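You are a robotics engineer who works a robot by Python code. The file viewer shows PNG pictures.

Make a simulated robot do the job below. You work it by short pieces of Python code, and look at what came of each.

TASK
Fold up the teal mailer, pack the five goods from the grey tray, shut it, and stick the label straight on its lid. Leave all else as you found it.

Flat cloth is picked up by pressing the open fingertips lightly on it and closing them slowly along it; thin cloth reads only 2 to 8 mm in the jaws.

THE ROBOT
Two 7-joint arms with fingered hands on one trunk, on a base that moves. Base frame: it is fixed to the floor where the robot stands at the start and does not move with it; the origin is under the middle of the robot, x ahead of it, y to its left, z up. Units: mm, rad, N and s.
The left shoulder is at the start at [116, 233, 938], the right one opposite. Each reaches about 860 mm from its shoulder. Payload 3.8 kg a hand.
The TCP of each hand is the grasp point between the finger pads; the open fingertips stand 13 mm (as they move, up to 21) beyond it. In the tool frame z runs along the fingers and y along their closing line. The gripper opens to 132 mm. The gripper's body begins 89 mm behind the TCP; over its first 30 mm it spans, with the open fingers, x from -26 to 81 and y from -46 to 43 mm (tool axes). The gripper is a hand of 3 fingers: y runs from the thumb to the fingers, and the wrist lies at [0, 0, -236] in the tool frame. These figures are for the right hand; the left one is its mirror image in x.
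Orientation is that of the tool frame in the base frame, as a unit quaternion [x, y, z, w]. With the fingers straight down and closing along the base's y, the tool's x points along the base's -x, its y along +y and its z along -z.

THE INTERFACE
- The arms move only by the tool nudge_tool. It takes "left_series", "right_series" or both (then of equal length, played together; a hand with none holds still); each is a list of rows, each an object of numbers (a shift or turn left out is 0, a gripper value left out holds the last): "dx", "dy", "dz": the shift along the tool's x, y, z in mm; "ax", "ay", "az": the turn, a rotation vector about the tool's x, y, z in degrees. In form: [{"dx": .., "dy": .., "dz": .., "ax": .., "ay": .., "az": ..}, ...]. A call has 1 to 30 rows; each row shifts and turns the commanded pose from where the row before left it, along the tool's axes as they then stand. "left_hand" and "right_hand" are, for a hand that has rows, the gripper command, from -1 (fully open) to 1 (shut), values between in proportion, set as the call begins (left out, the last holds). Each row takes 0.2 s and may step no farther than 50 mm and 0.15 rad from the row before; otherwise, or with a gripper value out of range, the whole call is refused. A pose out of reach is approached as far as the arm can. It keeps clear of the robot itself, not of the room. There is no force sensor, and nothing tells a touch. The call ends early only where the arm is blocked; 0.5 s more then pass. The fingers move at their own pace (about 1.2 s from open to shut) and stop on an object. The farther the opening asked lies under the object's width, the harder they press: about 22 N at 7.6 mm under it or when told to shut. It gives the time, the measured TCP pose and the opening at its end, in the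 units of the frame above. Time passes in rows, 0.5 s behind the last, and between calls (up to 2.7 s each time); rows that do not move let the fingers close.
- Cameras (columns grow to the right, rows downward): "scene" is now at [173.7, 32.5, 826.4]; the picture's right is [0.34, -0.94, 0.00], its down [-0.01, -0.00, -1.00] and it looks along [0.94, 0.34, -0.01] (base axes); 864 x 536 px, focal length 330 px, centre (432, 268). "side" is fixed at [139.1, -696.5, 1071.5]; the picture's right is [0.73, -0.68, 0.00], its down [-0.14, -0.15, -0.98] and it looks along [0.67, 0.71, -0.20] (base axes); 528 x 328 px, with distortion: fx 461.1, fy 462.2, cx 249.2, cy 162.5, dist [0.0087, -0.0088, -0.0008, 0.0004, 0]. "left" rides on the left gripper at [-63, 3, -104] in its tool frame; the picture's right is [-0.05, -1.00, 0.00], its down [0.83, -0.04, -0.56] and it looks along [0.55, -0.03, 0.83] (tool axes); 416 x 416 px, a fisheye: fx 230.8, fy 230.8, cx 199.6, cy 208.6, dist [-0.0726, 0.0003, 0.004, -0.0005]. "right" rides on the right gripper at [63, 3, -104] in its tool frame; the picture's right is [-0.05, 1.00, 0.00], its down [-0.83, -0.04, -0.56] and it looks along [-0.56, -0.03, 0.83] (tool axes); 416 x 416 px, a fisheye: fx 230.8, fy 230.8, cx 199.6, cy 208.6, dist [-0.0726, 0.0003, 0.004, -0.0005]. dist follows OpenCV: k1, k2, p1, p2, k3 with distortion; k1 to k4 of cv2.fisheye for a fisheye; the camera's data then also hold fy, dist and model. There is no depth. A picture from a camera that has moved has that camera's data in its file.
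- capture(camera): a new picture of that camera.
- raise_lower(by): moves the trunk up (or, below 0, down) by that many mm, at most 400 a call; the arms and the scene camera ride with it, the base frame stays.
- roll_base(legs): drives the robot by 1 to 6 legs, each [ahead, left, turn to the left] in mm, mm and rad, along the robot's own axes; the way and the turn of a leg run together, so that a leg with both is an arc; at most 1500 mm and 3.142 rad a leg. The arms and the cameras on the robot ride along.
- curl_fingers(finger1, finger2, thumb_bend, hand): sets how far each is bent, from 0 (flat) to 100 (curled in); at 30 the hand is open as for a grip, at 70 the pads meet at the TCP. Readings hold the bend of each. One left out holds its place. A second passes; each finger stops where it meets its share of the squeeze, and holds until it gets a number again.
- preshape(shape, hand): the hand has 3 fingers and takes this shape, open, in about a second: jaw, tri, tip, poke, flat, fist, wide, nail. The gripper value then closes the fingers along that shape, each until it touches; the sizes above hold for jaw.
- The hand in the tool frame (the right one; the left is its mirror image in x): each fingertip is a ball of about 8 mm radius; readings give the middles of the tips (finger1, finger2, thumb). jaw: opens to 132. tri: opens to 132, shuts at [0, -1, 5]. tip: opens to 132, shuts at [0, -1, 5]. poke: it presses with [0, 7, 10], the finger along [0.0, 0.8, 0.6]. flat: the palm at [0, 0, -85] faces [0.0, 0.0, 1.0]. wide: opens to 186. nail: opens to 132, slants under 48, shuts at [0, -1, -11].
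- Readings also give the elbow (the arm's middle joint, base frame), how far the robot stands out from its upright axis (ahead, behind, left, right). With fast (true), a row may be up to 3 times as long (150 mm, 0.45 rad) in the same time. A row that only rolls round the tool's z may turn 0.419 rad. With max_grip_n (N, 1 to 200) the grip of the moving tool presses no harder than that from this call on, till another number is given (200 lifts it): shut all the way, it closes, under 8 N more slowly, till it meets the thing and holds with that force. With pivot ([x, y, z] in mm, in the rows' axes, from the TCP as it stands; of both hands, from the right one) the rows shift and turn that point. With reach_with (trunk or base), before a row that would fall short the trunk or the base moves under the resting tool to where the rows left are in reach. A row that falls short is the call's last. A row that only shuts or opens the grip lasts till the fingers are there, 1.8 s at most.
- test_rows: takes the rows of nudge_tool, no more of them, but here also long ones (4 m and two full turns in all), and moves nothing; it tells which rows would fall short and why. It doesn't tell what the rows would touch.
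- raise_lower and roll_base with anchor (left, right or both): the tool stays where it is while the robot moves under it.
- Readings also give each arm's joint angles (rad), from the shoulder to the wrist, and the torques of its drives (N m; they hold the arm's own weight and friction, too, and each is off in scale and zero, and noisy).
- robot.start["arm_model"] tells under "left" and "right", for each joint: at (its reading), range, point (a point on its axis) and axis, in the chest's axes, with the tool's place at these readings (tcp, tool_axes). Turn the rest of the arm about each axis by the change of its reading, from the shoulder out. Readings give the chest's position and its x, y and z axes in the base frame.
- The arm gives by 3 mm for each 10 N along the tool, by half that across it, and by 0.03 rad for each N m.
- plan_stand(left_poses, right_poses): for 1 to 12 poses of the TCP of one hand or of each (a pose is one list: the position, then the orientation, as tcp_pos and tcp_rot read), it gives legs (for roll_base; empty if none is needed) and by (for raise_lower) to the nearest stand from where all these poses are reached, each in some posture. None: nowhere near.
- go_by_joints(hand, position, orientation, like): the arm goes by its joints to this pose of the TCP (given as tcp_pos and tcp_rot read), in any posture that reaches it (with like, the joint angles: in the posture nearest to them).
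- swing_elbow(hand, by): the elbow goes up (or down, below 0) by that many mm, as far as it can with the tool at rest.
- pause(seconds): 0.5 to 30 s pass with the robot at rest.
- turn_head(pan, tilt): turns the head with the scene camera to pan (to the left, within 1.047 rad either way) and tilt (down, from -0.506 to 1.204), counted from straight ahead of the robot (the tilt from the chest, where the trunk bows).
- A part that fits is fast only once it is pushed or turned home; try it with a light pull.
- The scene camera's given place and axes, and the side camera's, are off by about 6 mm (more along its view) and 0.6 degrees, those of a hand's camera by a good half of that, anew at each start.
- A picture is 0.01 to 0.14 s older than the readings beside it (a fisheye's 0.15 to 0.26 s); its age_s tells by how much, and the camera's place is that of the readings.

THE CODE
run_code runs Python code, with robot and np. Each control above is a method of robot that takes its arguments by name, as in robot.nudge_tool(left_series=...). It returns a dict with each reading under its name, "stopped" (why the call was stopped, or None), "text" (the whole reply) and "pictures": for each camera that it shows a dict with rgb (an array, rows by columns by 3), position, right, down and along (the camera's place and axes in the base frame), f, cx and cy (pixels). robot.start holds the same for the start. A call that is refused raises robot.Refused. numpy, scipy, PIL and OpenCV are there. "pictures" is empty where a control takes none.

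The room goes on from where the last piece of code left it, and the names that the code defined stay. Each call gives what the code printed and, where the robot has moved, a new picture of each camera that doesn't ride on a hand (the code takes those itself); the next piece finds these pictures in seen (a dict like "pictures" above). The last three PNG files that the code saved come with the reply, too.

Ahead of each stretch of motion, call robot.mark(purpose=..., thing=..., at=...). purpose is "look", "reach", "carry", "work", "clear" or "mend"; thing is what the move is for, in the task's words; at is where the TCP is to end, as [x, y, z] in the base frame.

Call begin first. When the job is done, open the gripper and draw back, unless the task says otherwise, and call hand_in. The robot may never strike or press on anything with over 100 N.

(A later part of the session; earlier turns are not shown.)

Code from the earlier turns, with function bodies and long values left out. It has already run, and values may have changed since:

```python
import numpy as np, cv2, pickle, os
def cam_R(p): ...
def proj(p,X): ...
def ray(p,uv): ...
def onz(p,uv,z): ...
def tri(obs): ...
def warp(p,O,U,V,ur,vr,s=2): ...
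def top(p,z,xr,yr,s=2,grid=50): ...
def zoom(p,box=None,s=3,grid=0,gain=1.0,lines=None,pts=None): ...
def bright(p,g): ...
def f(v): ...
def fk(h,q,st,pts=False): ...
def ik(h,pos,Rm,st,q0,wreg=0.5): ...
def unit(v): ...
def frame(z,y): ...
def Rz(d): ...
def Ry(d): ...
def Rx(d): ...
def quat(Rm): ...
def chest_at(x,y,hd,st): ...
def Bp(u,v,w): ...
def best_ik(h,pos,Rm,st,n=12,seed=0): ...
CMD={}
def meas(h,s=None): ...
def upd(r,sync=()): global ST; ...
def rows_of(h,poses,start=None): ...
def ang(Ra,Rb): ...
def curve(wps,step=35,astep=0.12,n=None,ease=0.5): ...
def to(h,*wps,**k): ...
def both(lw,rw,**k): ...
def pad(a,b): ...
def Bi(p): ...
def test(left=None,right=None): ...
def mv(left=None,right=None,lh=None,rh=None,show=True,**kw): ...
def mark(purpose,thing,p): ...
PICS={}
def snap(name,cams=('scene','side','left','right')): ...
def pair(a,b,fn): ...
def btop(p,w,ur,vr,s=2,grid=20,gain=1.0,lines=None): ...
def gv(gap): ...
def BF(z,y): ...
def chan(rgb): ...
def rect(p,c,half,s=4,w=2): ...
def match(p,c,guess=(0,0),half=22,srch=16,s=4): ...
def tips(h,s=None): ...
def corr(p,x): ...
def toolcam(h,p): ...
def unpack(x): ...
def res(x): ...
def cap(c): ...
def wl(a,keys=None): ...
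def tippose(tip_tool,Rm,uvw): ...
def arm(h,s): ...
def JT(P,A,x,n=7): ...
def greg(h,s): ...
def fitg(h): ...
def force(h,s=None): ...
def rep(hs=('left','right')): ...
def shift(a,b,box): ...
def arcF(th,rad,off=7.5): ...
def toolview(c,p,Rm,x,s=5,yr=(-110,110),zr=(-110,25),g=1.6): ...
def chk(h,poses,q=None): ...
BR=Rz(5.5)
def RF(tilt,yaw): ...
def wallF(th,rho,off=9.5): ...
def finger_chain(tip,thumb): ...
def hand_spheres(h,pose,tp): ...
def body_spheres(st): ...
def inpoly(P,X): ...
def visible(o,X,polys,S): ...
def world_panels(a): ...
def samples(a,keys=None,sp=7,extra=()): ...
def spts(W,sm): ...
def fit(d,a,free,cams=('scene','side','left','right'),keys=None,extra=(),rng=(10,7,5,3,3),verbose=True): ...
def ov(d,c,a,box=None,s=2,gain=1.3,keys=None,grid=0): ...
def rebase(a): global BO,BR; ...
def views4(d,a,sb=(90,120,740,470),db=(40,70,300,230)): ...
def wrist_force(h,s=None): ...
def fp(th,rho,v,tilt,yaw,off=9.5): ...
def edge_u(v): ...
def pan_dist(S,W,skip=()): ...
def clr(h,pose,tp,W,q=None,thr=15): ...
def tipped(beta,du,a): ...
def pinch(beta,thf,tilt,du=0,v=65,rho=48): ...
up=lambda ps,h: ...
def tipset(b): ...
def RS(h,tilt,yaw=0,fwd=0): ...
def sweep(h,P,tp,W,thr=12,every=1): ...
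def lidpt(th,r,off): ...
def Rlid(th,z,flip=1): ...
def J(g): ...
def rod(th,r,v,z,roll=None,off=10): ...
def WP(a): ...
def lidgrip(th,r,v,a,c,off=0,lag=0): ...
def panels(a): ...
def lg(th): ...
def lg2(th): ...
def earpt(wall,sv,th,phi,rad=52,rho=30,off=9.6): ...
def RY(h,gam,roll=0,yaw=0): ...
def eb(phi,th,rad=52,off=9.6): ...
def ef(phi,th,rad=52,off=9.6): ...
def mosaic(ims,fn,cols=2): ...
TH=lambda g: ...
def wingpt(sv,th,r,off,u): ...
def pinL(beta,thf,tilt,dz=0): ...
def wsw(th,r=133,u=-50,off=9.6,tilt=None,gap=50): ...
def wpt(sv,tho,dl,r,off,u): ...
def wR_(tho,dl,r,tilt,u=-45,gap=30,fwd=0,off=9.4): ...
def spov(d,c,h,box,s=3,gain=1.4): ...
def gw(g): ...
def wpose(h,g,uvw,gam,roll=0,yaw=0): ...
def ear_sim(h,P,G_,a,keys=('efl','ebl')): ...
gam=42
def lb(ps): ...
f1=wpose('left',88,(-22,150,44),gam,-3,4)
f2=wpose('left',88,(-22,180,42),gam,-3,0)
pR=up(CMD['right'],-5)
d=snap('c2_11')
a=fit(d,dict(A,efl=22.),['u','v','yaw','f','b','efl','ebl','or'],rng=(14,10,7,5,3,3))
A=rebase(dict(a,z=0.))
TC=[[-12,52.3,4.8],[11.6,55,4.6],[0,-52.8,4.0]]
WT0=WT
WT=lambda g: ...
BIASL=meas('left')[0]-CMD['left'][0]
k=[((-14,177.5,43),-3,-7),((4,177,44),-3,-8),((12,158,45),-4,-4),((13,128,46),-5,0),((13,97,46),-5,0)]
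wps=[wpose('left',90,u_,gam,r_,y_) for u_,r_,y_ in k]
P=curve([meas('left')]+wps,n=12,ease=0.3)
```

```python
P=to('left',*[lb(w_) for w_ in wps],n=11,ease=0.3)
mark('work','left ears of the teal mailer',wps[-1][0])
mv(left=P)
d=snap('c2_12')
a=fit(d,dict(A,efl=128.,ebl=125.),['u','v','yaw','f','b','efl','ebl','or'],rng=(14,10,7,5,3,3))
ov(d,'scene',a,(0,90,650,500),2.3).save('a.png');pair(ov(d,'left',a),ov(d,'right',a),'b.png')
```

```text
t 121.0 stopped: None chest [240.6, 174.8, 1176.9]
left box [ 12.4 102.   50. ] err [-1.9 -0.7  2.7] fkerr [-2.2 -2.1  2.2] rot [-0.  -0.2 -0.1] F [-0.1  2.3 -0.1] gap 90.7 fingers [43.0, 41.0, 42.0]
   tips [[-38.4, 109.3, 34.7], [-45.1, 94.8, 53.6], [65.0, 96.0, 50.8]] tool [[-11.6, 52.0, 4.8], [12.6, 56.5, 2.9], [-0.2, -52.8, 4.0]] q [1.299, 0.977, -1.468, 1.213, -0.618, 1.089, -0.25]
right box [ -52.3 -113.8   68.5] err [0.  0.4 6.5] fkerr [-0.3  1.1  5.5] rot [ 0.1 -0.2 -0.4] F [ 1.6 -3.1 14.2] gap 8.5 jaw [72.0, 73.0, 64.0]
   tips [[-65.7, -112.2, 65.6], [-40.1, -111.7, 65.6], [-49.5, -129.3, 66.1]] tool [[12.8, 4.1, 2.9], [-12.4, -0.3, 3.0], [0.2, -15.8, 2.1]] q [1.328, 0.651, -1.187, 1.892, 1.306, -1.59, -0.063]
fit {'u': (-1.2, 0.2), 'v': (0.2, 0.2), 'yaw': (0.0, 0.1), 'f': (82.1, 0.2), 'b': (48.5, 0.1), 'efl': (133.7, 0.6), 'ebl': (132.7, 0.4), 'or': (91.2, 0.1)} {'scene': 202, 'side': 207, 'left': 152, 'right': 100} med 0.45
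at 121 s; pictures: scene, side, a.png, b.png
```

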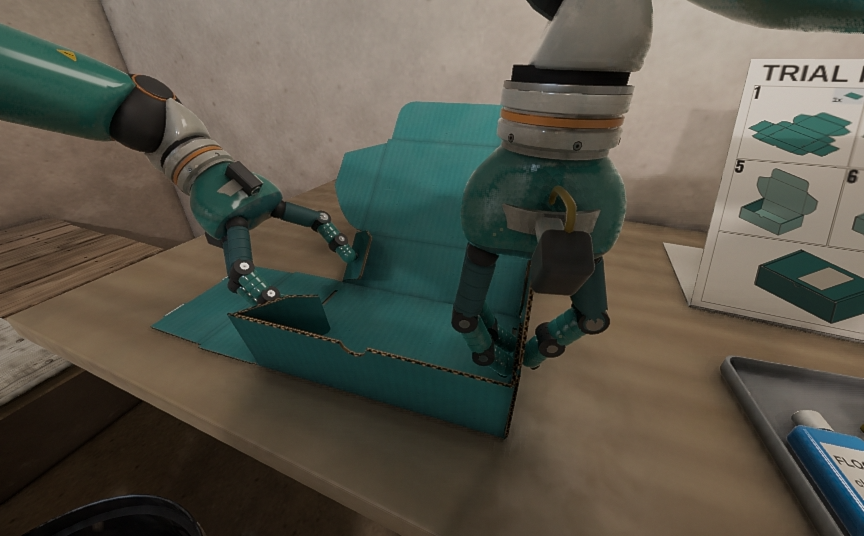

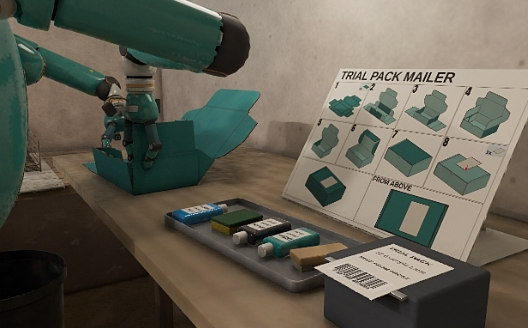

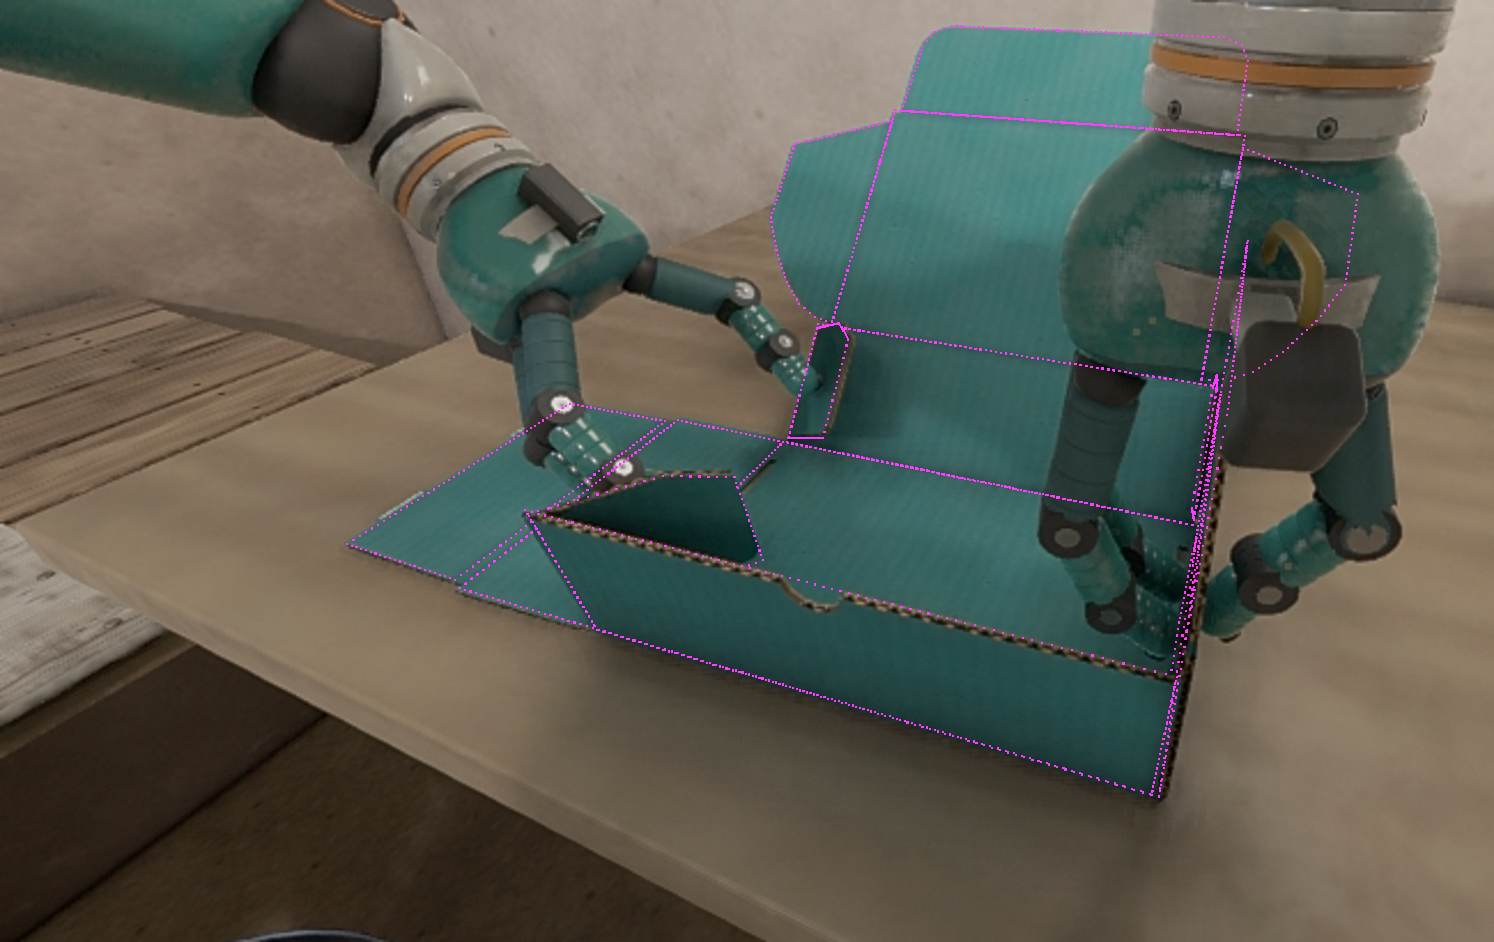

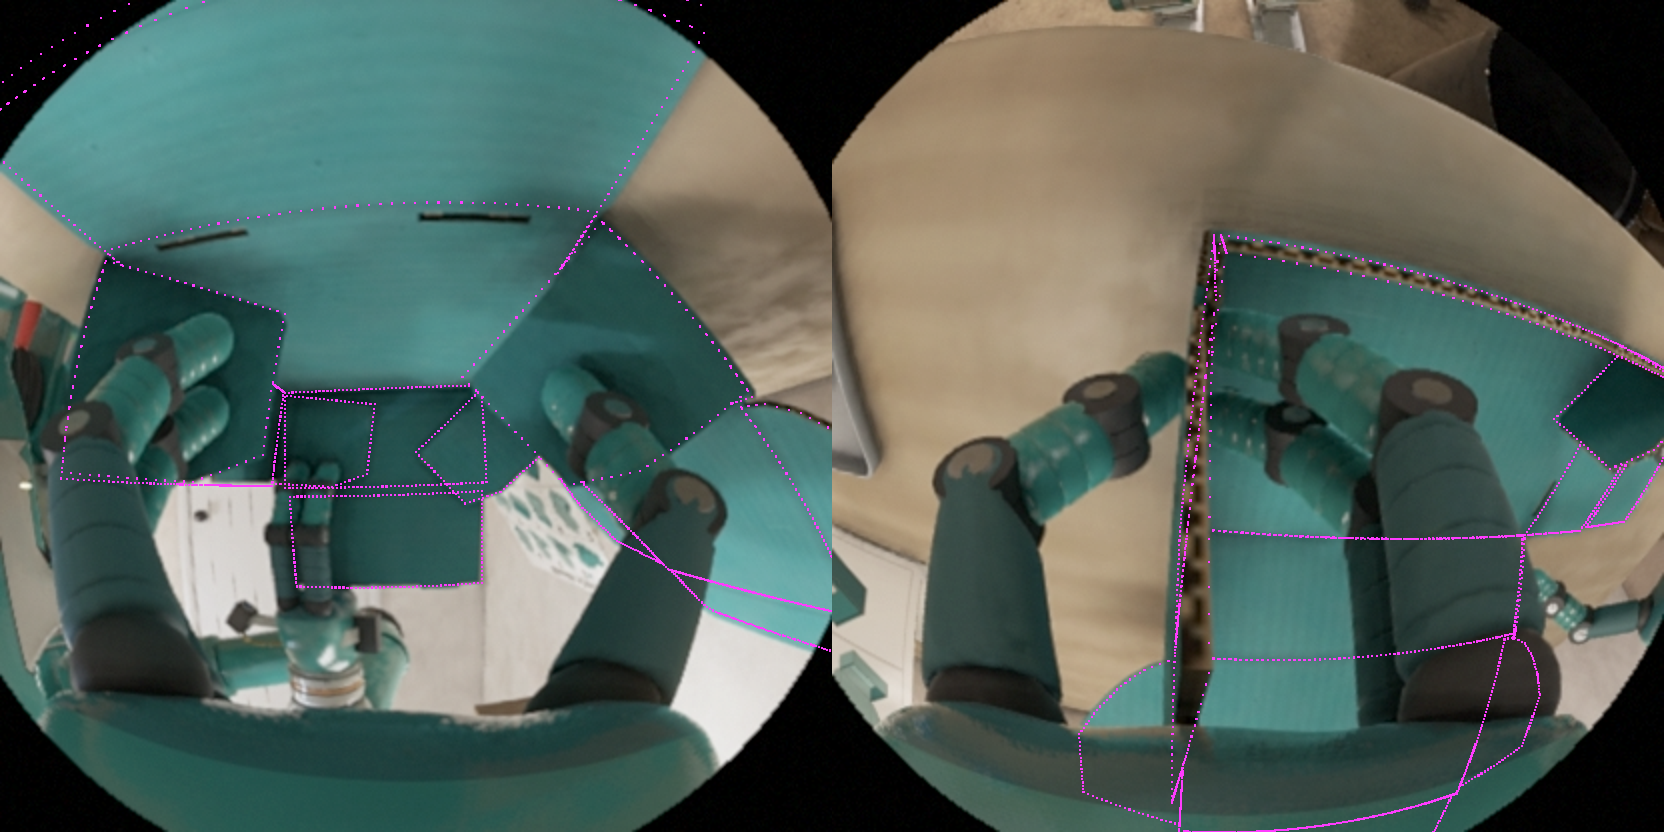

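```python
def ontool(d,c,h,px,x):
    p_,R_=meas(h,d['st']);o=np.array(d[c]['position']);r_=ray(d[c],px)[0];t=((p_+R_[:,0]*x-o)@R_[:,0])/(r_@R_[:,0]);return (R_.T@(o+t*r_-p_)).round(1)
obs={'c2_7':[(224,523),(235,609),(477,372),(543,374)],'c2_9':[(446,474),(491,561),(656,332),(723,359)],'c2_10':[(328,423),(365,498),(568,319),(626,359)],'c2_11':[(358,421),(424,484),(586,304),(626,356)],'c2_12':[(561,405),(622,467),(743,290),(784,341)]}
for k,L in obs.items():
    dd=PICS[k];px=[((x/2.3-.5),(y/2.3+90-.5)) for x,y in L]
    print(k,dd['st']['left_bend'],'f2',ontool(dd,'scene','left',px[0],22.5)[1:],ontool(dd,'scene','left',px[1],21.5)[1:],dd['st']['left_fingertips'][1][1:],'th',ontool(dd,'scene','left',px[2],11)[1:],ontool(dd,'scene','left',px[3],10)[1:],dd['st']['left_fingertips'][2][1:])
```

```text
c2_7 [3.0, 1.0, 0.0] f2 [ 67.  -55.4] [ 89.2 -29.9] [103.6, -12.5] th [-69.1 -55.2] [-96.3 -35.3] [-102.1, -16.6]
c2_9 [30.0, 16.0, 23.0] f2 [ 66.9 -56. ] [ 82.7 -26.4] [88.5, -4.2] th [-56.8 -48.6] [-71.7 -18.1] [-74.5, 3.7]
c2_10 [36.0, 27.0, 32.0] f2 [ 63.6 -50.3] [ 75.7 -19.1] [78.1, 1.5] th [-54.  -44.8] [-60.3 -11.9] [-61.1, 7.6]
c2_11 [43.0, 41.0, 44.0] f2 [ 61.1 -49.3] [ 63.2 -15.8] [56.3, 4.6] th [-61.8 -51.2] [-55.  -17.8] [-52.8, 4.0]
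c2_12 [43.0, 41.0, 42.0] f2 [ 62.3 -50.2] [ 64.3 -17. ] [56.5, 2.9] th [-61.5 -50.8] [-56.4 -17.2] [-52.8, 4.0]
at 121 s; pictures: none, as the robot has not moved
```

```python
def finger_chain(tip,thumb):
    y=abs(tip[1])*(1 if (tip[1]<0)==thumb else -1);z=tip[2];sg=-1 if thumb else 1
    if z<-5 and y<50: pip=(60+4*(not thumb)-(28.5-y)*0.55,-50);dip=(y+21,z-7)
    else:
        k=[8,38.5,56,74,88,102]
        pip=(np.interp(y,k,[44,56,59,58,64,68]),np.interp(y,k,[-41,-47,-49,-49,-53,-56]));dip=(np.interp(y,k,[20,49,61,71,81,90]),z-np.interp(y,k,[18,19.5,20.5,21.5,21,18]))
    x=tip[0];return np.array([[x,sg*27,-90],[x,sg*pip[0],pip[1]],[x,sg*dip[0],dip[1]],tip],float)
A=rebase(dict(a,z=0.,efl=66.,ebl=66.))
WT=WT0
def T3(y1,y2,yt):
    zf=lambda y:float(np.interp(y,[74,85,94,98.3,102],[5,-1.5,-6.5,-9.9,-12.5]));zt=float(np.interp(yt,[74,85,94,98,102],[4,-2.5,-8.5,-12.2,-16.6]))
    return [[-12,y1,zf(y1)],[12,y2,zf(y2)],[0,-yt,zt]]
def wall_sim(P,TT,a,h='left'):
    a=dict(a)
    for i,(ps,tp) in enumerate(zip(P,TT)):
        S=hand_spheres(h,ps,tp)
        for k,grp in (('b',('b','lid','dl')),('f',('f',))):
            while a[k]<100:
                W=world_panels(a);dd=pan_dist(S,{g_:W[g_] for g_ in grp})
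                if min(v[0] for v in dd.values())>=-0.1: break
                a[k]+=0.5
        print(i,'b',a['b'],'f',round(a['f'],1),[Bi(ps[0]+ps[1]@np.array(t)).round().astype(int).tolist() for t in tp],{k:(float(v[0]),v[1]) for k,v in clr(h,ps,tp,WP(a),None,7).items()})
    return a
THW=T3(102,102,102)[2]
gs=44
h1=tippose(THW,RY('left',gs,1,11),(133,124,47))
h2=tippose(THW,RY('left',gs,2,11),(128,112,47))
h3=tippose(THW,RY('left',gs,4,7),(103,112,50))
h4=tippose(THW,RY('left',gs,6,2),(100,114,53))
b0=wpose('left',90,(15,140,50),gam,-4,2)
P=curve([b0,h1,h2,h3,h4],n=12,ease=0.2)
aa=wall_sim(P,[T3(*[min(102,53+13*(i+2))]*3) for i in range(12)],A)
for yt,y2 in ((95,97),(90,92),(87,89),(85,87),(83,85)):
    aa=wall_sim([h4],[T3(y2+3,y2,yt)],aa)
print(Bi(h4[0]))
```

```text
BO [705.52 275.65 800.2 ] yaw -7.84
0 b 48.465215635909466 f 82.1 [[-56, 158, 34], [-58, 142, 52], [100, 134, 49]] {'efl': (2.1, 'f2.14'), 'ebl': (-0.4, 'th.14')}
1 b 48.465215635909466 f 82.1 [[-63, 164, 35], [-66, 148, 52], [118, 134, 49]] {'b': (6.6, 'th.14'), 'ebl': (5.1, 'th.14')}
2 b 48.465215635909466 f 82.1 [[-69, 169, 37], [-72, 152, 55], [132, 132, 50]] {'dl': (1.3, 'th.13')}
3 b 53.465215635909466 f 82.1 [[-67, 166, 38], [-70, 149, 55], [133, 124, 47]] {'dl': (-0.1, 'th.9')}
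4 b 61.965215635909466 f 82.1 [[-70, 155, 40], [-72, 138, 57], [130, 115, 47]] {'efl': (4.7, 'f2.14'), 'b': (6.2, 'th.9'), 'ebl': (6.3, 'th.9'), 'dl': (-0.0, 'th.7')}
5 b 65.46521563590946 f 82.1 [[-78, 147, 42], [-80, 130, 59], [123, 112, 47]] {'f': (3.9, 'f2.14'), 'efl': (0.2, 'f2.14'), 'b': (2.0, 'th.9'), 'ebl': (2.0, 'th.9'), 'dl': (0.1, 'th.8')}
6 b 73.46521563590946 f 83.6 [[-90, 140, 45], [-92, 123, 62], [112, 111, 49]] {'f': (0.1, 'f2.13'), 'efl': (0.1, 'f2.13'), 'b': (0.2, 'th.9'), 'ebl': (0.2, 'th.9'), 'dl': (2.3, 'th.8')}
7 b 80.96521563590946 f 83.6 [[-100, 134, 48], [-100, 117, 65], [104, 112, 50]] {'f': (0.3, 'f2.11'), 'efl': (0.7, 'f2.11'), 'b': (0.1, 'th.9'), 'ebl': (0.1, 'th.9'), 'dl': (2.9, 'th.7')}
8 b 82.46521563590946 f 86.1 [[-102, 128, 51], [-102, 111, 68], [102, 113, 51]] {'f': (0.2, 'f2.9'), 'efl': (1.5, 'f2.9'), 'b': (0.0, 'th.9'), 'ebl': (0.0, 'th.9'), 'dl': (2.3, 'th.8')}
9 b 83.46521563590946 f 86.1 [[-103, 122, 53], [-103, 105, 70], [101, 113, 52]] {'f': (0.8, 'f2.9'), 'efl': (2.3, 'f2.9'), 'b': (0.0, 'th.9'), 'ebl': (0.0, 'th.9'), 'dl': (1.7, 'th.8')}
10 b 83.96521563590946 f 86.1 [[-104, 117, 55], [-103, 100, 72], [100, 114, 52]] {'f': (2.5, 'f2.9'), 'efl': (4.8, 'f2.9'), 'b': (-0.1, 'th.9'), 'ebl': (-0.1, 'th.9'), 'dl': (1.0, 'th.8')}
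11 b 84.46521563590946 f 86.1 [[-104, 112, 57], [-102, 95, 74], [100, 114, 53]] {'f': (2.6, 'f1.9'), 'efl': (2.6, 'f1.9'), 'b': (-0.0, 'th.9'), 'ebl': (-0.0, 'th.9'), 'dl': (0.4, 'th.8')}
0 b 100.46521563590946 f 86.1 [[-102, 111, 56], [-98, 93, 71], [93, 109, 49]] {'f': (0.5, 'f2.9'), 'efl': (1.2, 'f1.9'), 'b': (6.7, 'th.8'), 'ebl': (6.7, 'th.8'), 'dl': (-5.5, 'th.4')}
0 b 100.46521563590946 f 90.1 [[-97, 108, 53], [-93, 90, 68], [88, 106, 46]] {'f': (-0.0, 'f2.9'), 'efl': (1.3, 'f1.8'), 'b': (3.3, 'th.8'), 'ebl': (3.3, 'th.8'), 'dl': (-6.3, 'th.4')}
0 b 100.46521563590946 f 92.6 [[-95, 107, 51], [-90, 89, 67], [85, 104, 45]] {'f': (0.4, 'f2.9'), 'efl': (1.4, 'f1.8'), 'b': (1.2, 'th.8'), 'ebl': (1.2, 'th.8'), 'dl': (-6.6, 'th.4')}
0 b 100.46521563590946 f 93.6 [[-93, 106, 50], [-88, 88, 66], [83, 103, 44]] {'f': (-0.0, 'f2.9'), 'efl': (1.2, 'f1.8'), 'b': (-0.5, 'th.8'), 'ebl': (-0.5, 'th.8'), 'dl': (-6.8, 'th.4')}
0 b 100.46521563590946 f 95.1 [[-91, 105, 49], [-86, 88, 65], [81, 102, 44]] {'f': (0.0, 'f2.9'), 'efl': (1.3, 'f1.8'), 'b': (-2.0, 'th.8'), 'ebl': (-2.0, 'th.8'), 'dl': (-6.8, 'th.4')}
[-2.05 98.2  49.14]
at 121 s; pictures: none, as the robot has not moved
```

```python
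gs=35
b0=wpose('left',90,(15,141,46),gam-2,-3,2)
h1=tippose(THW,RY('left',gs,5,10),(130,130,25))
h2=tippose(THW,RY('left',gs,5,10),(127,111,25))
h25=tippose(THW,RY('left',gs,4,9),(114,111,36))
h3=tippose(THW,RY('left',gs,3,7),(105,112,45))
h4=tippose(THW,RY('left',gs,3,3),(102.5,115,52))
P=curve([b0,h1,h2,h25,h3,h4],n=14,ease=0.2)
aa=wall_sim(P,[T3(*[min(102,53+13*(i+2))]*3) for i in range(14)],A)
for yt,y2 in ((97,97),(94,94),(92,92),(90,90),(88,88)):
    aa=wall_sim([h4],[T3(y2+1,y2,yt)],aa)
print(Bi(h4[0]));chk('left',P)
```

```text
0 b 48.465215635909466 f 82.1 [[-60, 157, 30], [-61, 142, 49], [97, 138, 44]] {'efl': (3.5, 'f2.14'), 'ebl': (3.7, 'th.14')}
1 b 48.465215635909466 f 82.1 [[-69, 163, 30], [-71, 148, 49], [113, 141, 41]] {}
2 b 48.465215635909466 f 82.1 [[-76, 168, 30], [-78, 153, 49], [126, 144, 39]] {}
3 b 48.465215635909466 f 82.1 [[-75, 165, 28], [-75, 151, 47], [128, 139, 32]] {}
4 b 48.465215635909466 f 82.1 [[-73, 161, 27], [-74, 147, 46], [129, 134, 27]] {}
5 b 48.465215635909466 f 82.1 [[-72, 156, 27], [-73, 143, 47], [130, 128, 25]] {}
6 b 48.465215635909466 f 82.1 [[-73, 145, 27], [-73, 132, 47], [129, 117, 25]] {'efl': (-0.7, 'f2.14')}
7 b 48.465215635909466 f 82.1 [[-76, 140, 27], [-76, 126, 47], [126, 111, 25]] {'f': (0.8, 'f2.14'), 'efl': (-4.7, 'f2.14'), 'b': (1.1, 'th.9'), 'ebl': (1.1, 'th.9')}
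8 b 55.465215635909466 f 88.6 [[-83, 139, 31], [-83, 125, 51], [120, 111, 31]] {'f': (-0.1, 'f2.14'), 'efl': (-0.1, 'f2.14'), 'b': (-0.1, 'th.9'), 'ebl': (-0.1, 'th.9')}
9 b 66.46521563590946 f 88.6 [[-91, 138, 37], [-91, 124, 56], [112, 111, 38]] {'f': (4.0, 'f2.13'), 'efl': (4.0, 'f2.13'), 'b': (0.1, 'th.9'), 'ebl': (0.1, 'th.9')}
10 b 74.96521563590946 f 88.6 [[-98, 135, 41], [-98, 121, 61], [105, 112, 44]] {'f': (6.9, 'f2.11'), 'efl': (6.9, 'f2.11'), 'b': (0.0, 'th.11'), 'ebl': (0.0, 'th.11')}
11 b 76.46521563590946 f 88.6 [[-100, 131, 44], [-100, 117, 64], [104, 113, 48]] {'f': (5.4, 'f2.9'), 'efl': (5.6, 'f2.9'), 'b': (0.0, 'th.11'), 'ebl': (0.0, 'th.11')}
12 b 77.46521563590946 f 88.6 [[-101, 127, 47], [-101, 113, 67], [103, 114, 50]] {'f': (3.5, 'f2.9'), 'efl': (4.0, 'f2.9'), 'b': (0.1, 'th.12'), 'ebl': (0.1, 'th.12'), 'dl': (7.0, 'th.9')}
13 b 77.96521563590946 f 88.6 [[-102, 123, 49], [-101, 109, 68], [102, 115, 52]] {'f': (1.9, 'f2.9'), 'efl': (2.7, 'f2.9'), 'b': (0.0, 'th.12'), 'ebl': (0.0, 'th.12'), 'dl': (5.9, 'th.9')}
0 b 84.46521563590946 f 90.6 [[-98, 121, 47], [-96, 106, 66], [97, 111, 49]] {'f': (0.1, 'f2.9'), 'efl': (0.6, 'f2.9'), 'b': (0.0, 'th.9'), 'ebl': (0.0, 'th.9'), 'dl': (6.6, 'th.8')}
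0 b 88.46521563590946 f 92.6 [[-95, 119, 45], [-93, 104, 64], [94, 109, 48]] {'f': (0.1, 'f2.9'), 'efl': (0.4, 'f2.9'), 'b': (0.1, 'th.9'), 'ebl': (0.1, 'th.9'), 'dl': (6.3, 'th.7')}
0 b 90.46521563590946 f 93.6 [[-93, 118, 44], [-91, 103, 64], [92, 108, 47]] {'f': (-0.1, 'f2.8'), 'efl': (0.2, 'f2.9'), 'b': (0.2, 'th.9'), 'ebl': (0.2, 'th.9'), 'dl': (6.0, 'th.6')}
0 b 91.96521563590946 f 95.6 [[-91, 117, 44], [-90, 102, 63], [90, 106, 46]] {'f': (0.3, 'f2.8'), 'efl': (1.2, 'f2.8'), 'b': (-0.0, 'th.9'), 'ebl': (-0.0, 'th.9'), 'dl': (5.5, 'th.4')}
0 b 93.96521563590946 f 96.6 [[-89, 116, 43], [-88, 101, 62], [88, 105, 46]] {'f': (-0.0, 'f2.8'), 'efl': (0.8, 'f2.8'), 'b': (0.1, 'th.9'), 'ebl': (0.1, 'th.9'), 'dl': (4.5, 'th.4')}
[ -0.09 103.69  46.85]
left q [ 1.24  0.95 -1.43  1.12 -0.52  1.21 -0.25] maxerr 0.0 margin 0.42 j 6 elbow [ 493.  629. 1111.] wrist [756. 568. 983.]
at 121 s; pictures: none, as the robot has not moved
```

```python
h1=tippose(THW,RY('left',gs,5,13),(130,130,25))
h2=tippose(THW,RY('left',gs,5,14),(127,112,25))
h25=tippose(THW,RY('left',gs,4,11),(114,112,36))
h3=tippose(THW,RY('left',gs,3,7),(105,113,45))
h4=tippose(THW,RY('left',gs,3,3),(102.5,117,52))
P=curve([b0,h1,h2,h25,h3,h4],n=12,ease=0.2)
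aa=wall_sim(P,[T3(*[min(102,53+13*(i+2))]*3) for i in range(12)],A)
BIASL=BR@np.array([-1.8,-1.2,2.3])
mark('reach','front and back wall of the teal mailer',h4[0])
mv(left=to('left',lb(b0),n=3),show=False)
mv(left=to('left',*[lb(x) for x in (h1,h2,h25,h3,h4)],n=12,ease=0.2),lh=-1)
d=snap('c2_13')
a=fit(d,dict(A,b=74.,u=-2.,yaw=1.),['u','v','yaw','f','b','lid','efl','ebl','or','roll','z'],rng=(14,10,7,5,3,3))
ov(d,'scene',a,(100,0,700,480),2.2).save('a.png');pair(ov(d,'left',a),ov(d,'right',a),'b.png')
```

```text
0 b 48.465215635909466 f 82.1 [[-59, 158, 30], [-60, 143, 48], [98, 137, 43]] {'efl': (4.2, 'f2.14'), 'ebl': (3.8, 'th.14')}
1 b 48.465215635909466 f 82.1 [[-68, 166, 29], [-69, 151, 48], [115, 140, 39]] {}
2 b 48.465215635909466 f 82.1 [[-74, 172, 29], [-76, 158, 48], [128, 142, 37]] {}
3 b 48.465215635909466 f 82.1 [[-72, 171, 27], [-74, 157, 46], [129, 137, 30]] {}
4 b 48.465215635909466 f 82.1 [[-71, 170, 27], [-72, 156, 47], [130, 131, 25]] {}
5 b 48.465215635909466 f 82.1 [[-71, 160, 27], [-72, 146, 47], [129, 118, 25]] {}
6 b 48.465215635909466 f 82.1 [[-76, 152, 28], [-77, 139, 48], [124, 112, 27]] {'b': (1.0, 'th.11'), 'ebl': (1.0, 'th.11')}
7 b 60.965215635909466 f 82.1 [[-87, 147, 35], [-88, 133, 55], [115, 112, 35]] {'f': (6.3, 'f2.14'), 'efl': (6.1, 'f2.14'), 'b': (-0.1, 'th.11'), 'ebl': (-0.1, 'th.11')}
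8 b 70.46521563590946 f 82.1 [[-94, 140, 39], [-95, 126, 59], [108, 112, 41]] {'f': (4.1, 'f2.14'), 'efl': (4.1, 'f2.14'), 'b': (0.1, 'th.11'), 'ebl': (0.1, 'th.11')}
9 b 74.96521563590946 f 82.1 [[-99, 134, 42], [-99, 120, 62], [105, 113, 46]] {'f': (2.0, 'f2.12'), 'efl': (2.0, 'f2.12'), 'b': (0.1, 'th.11'), 'ebl': (0.1, 'th.11')}
10 b 76.46521563590946 f 82.6 [[-101, 129, 46], [-101, 115, 65], [103, 115, 49]] {'f': (0.1, 'f2.11'), 'efl': (0.2, 'f2.12'), 'b': (0.1, 'th.12'), 'ebl': (0.1, 'th.12')}
11 b 76.46521563590946 f 85.1 [[-102, 125, 49], [-101, 111, 68], [102, 117, 52]] {'f': (0.2, 'f2.9'), 'efl': (1.2, 'f2.9'), 'b': (0.0, 'th.12'), 'ebl': (0.0, 'th.12'), 'dl': (6.7, 'th.9')}
t 124.9 stopped: None chest [240.3, 175.0, 1177.0]
left box [ -2.6 109.5  45.5] err [-4.3  2.6  0.9] fkerr [-4.6  1.6  1.8] rot [ 0.3 -0.7 -0.3] F [-3.6  5.5 -1.3] gap 186.2 wide [2.0, 0.0, 0.0]
   tips [[-104.4, 129.9, 47.1], [-105.6, 116.8, 66.4], [100.3, 120.4, 51.3]] tool [[-11.4, 102.3, -13.5], [11.9, 103.8, -14.0], [-0.6, -102.3, -16.3]] q [1.225, 0.962, -1.417, 1.127, -0.536, 1.21, -0.262]
right box [ -50.6 -114.7   67.6] err [ 0.6 -0.3  5.6] fkerr [ 0.1 -0.6  4.7] rot [-0.2 -0.2 -0.4] F [ 1.6 -6.2 13. ] gap 8.3 jaw [73.0, 73.0, 64.0]
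   tips [[-62.6, -114.2, 64.9], [-38.8, -111.7, 63.7], [-47.8, -130.2, 65.3]] tool [[11.6, 2.8, 2.7], [-12.2, 0.6, 3.9], [0.2, -15.8, 2.1]] q [1.326, 0.654, -1.189, 1.892, 1.306, -1.59, -0.066]
fit {'u': (-6.1, 0.3), 'v': (3.0, 0.2), 'yaw': (3.7, 0.1), 'f': (80.1, 0.2), 'b': (66.2, 0.3), 'lid': (-6.5, 0.4), 'efl': (64.0, 0.3), 'ebl': (42.4, 0.4), 'or': (94.2, 0.1), 'roll': (2.8, 0.1), 'z': (3.3, 0.2)} {'scene': 166, 'side': 180, 'left': 92, 'right': 109} med 0.46
at 125 s; pictures: scene, side, a.png, b.png
```

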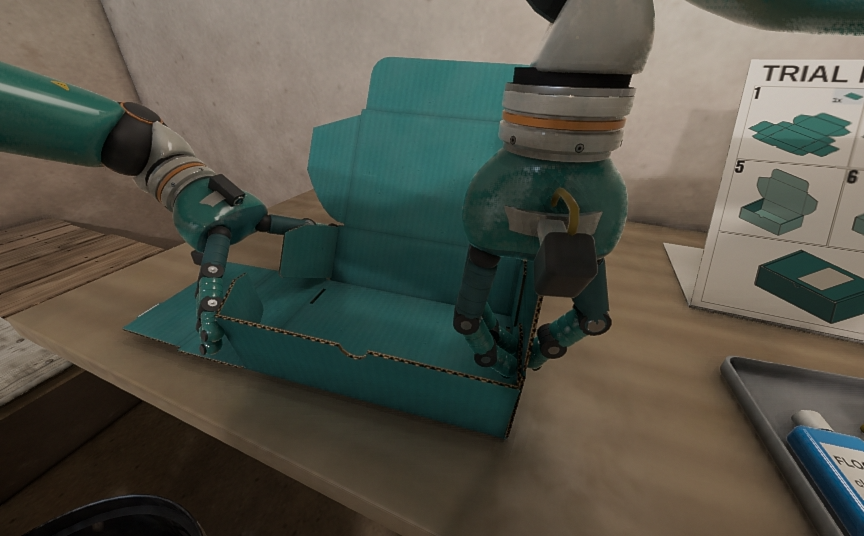

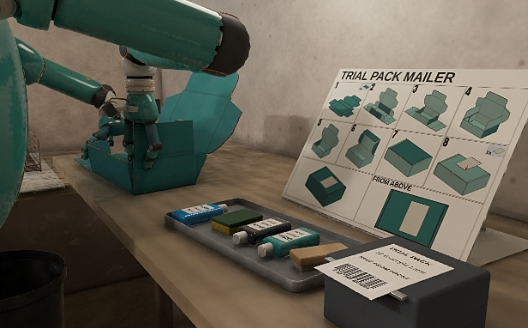

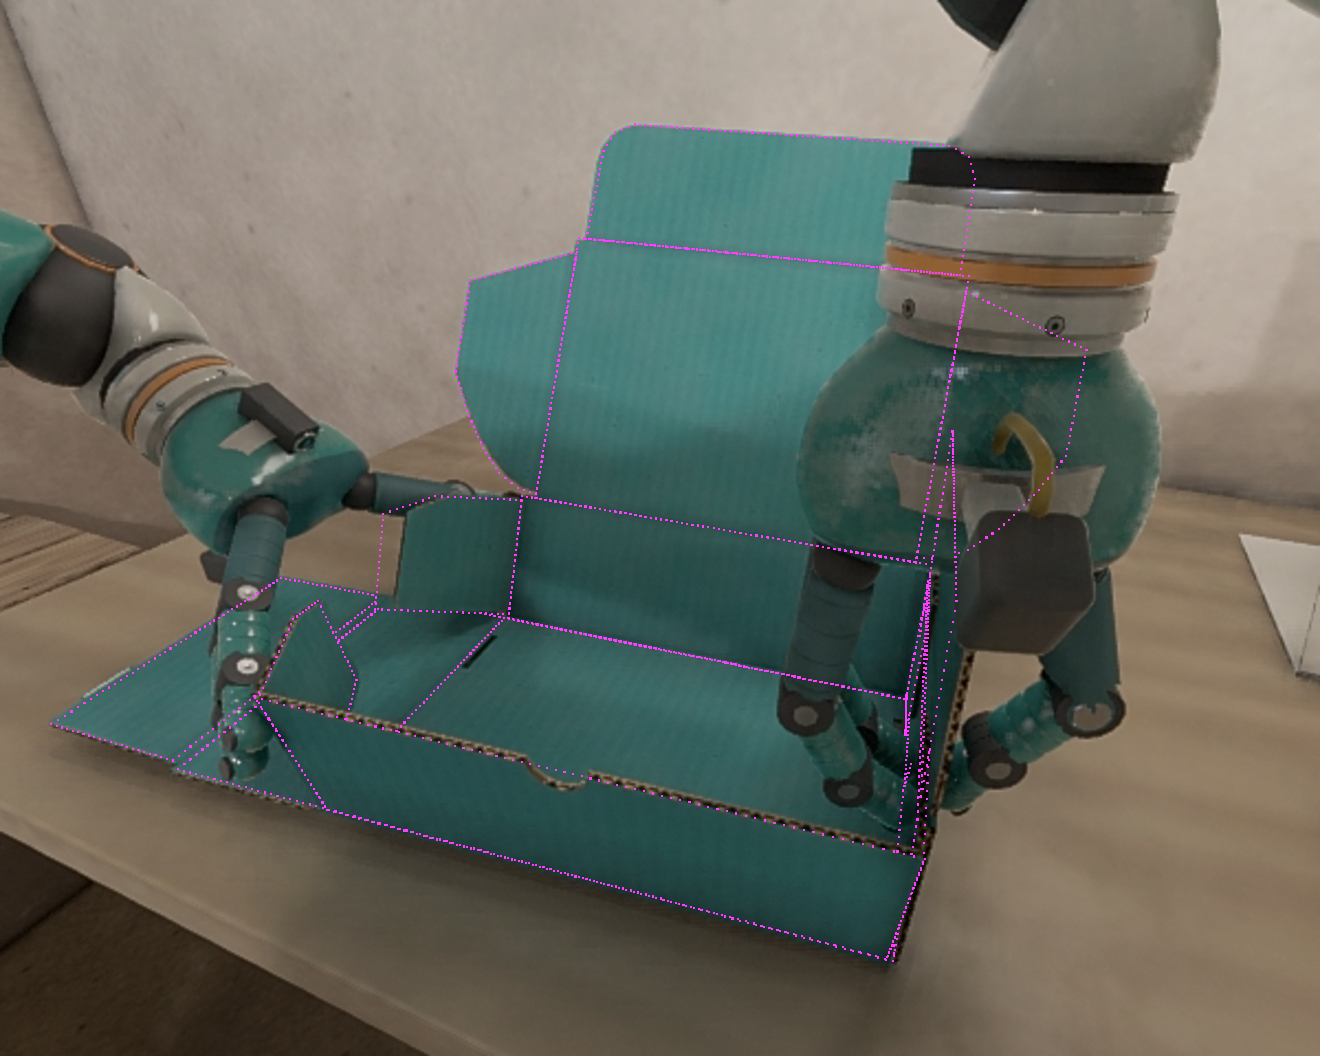

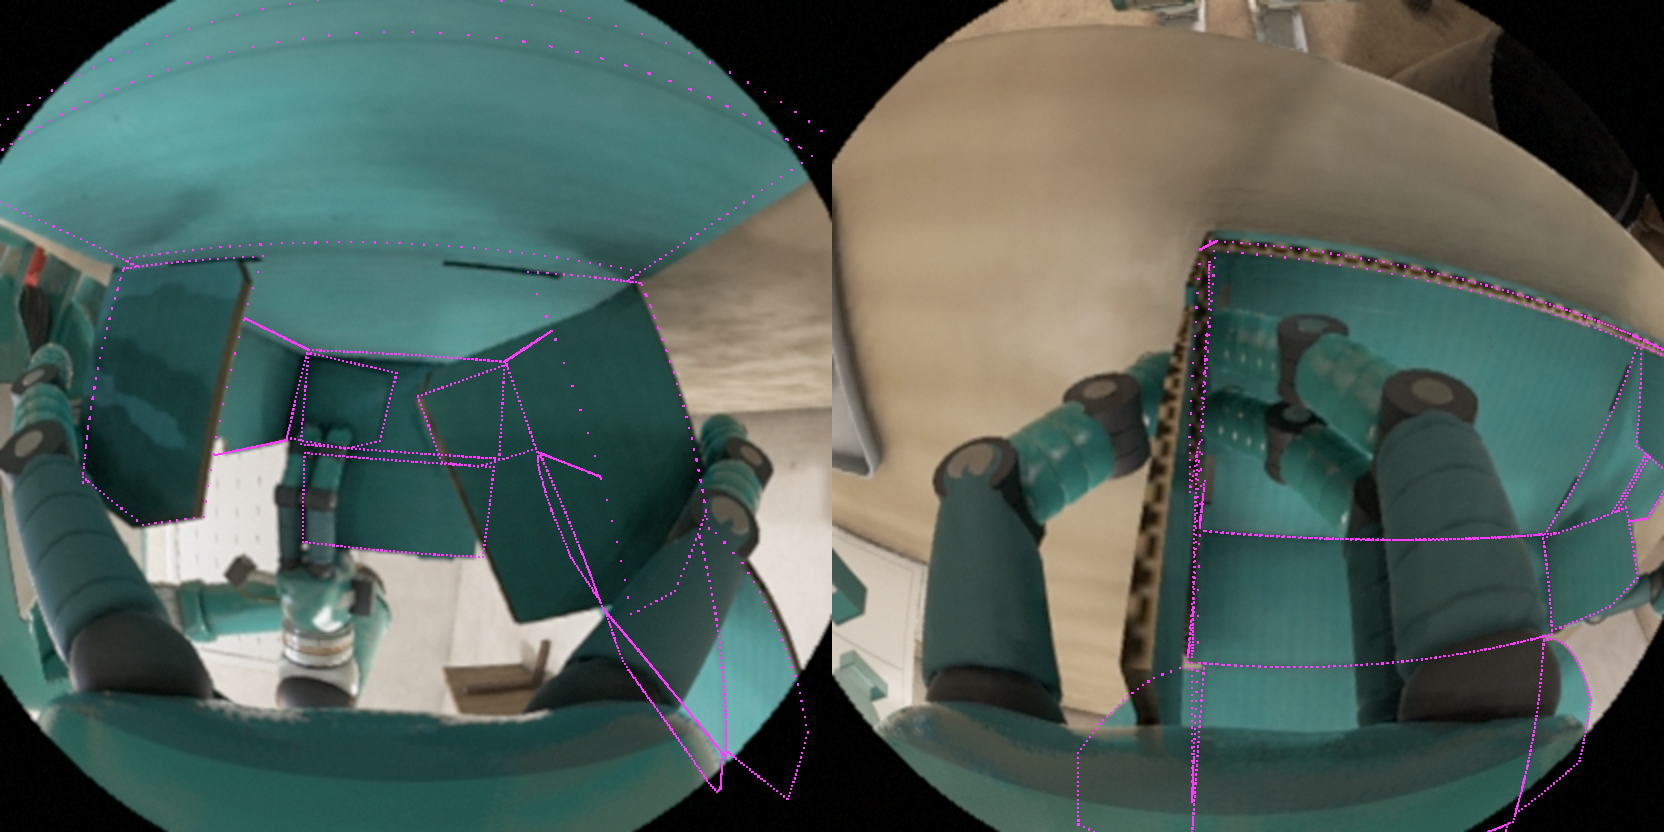

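```python
a=fit(d,dict(a,ebl=65.),['u','v','yaw','f','b','lid','efl','ebl','or','sr','ol','roll','z','pitch'],rng=(7,5,3,3))
def inbox(a,X):
    Rb=BR@Rz(a.get('yaw',0))@Rx(a.get('roll',0))@Ry(a.get('pitch',0));return (Rb.T@(np.array(X)-Bp(a.get('u',0),a.get('v',0),a.get('z',0)))).round(1)
print([inbox(a,t).tolist() for t in tips('left')],[inbox(a,t).tolist() for t in tips('right')])
print(clr('left',meas('left'),ST['left_fingertips'],WP(a),None,10))
ov(d,'scene',a,(110,150,400,400),5).save('a.png');pair(ov(d,'left',a,(0,100,208,330),4),ov(d,'left',a,(208,100,416,330),4),'b.png');ov(d,'side',a,(40,60,260,210),6,1.5).save('c.png')
```

```text
fit {'u': (-6.3, 0.2), 'v': (3.2, 0.2), 'yaw': (3.9, 0.1), 'f': (80.7, 0.2), 'b': (62.8, 0.4), 'lid': (-3.5, 0.5), 'efl': (64.8, 0.3), 'ebl': (67.9, 0.4), 'or': (94.6, 0.2), 'sr': (-3.7, 0.4), 'ol': (0.4, 0.2), 'roll': (2.8, 0.1), 'z': (4.0, 0.2), 'pitch': (-0.6, 0.1)} {'scene': 186, 'side': 181, 'left': 99, 'right': 108} med 0.47
[[-88.9, 135.0, 37.5], [-90.8, 123.1, 57.4], [114.7, 111.9, 40.8]] [[-63.4, -110.1, 67.0], [-39.6, -109.4, 65.6], [-49.8, -127.1, 68.1]]
{'f': (np.float64(-2.1), 'f2.14'), 'efl': (np.float64(-2.1), 'f2.14'), 'b': (np.float64(-1.1), 'th.11'), 'ebl': (np.float64(-1.1), 'th.11')}
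at 125 s; pictures: a.png, b.png, c.png
```

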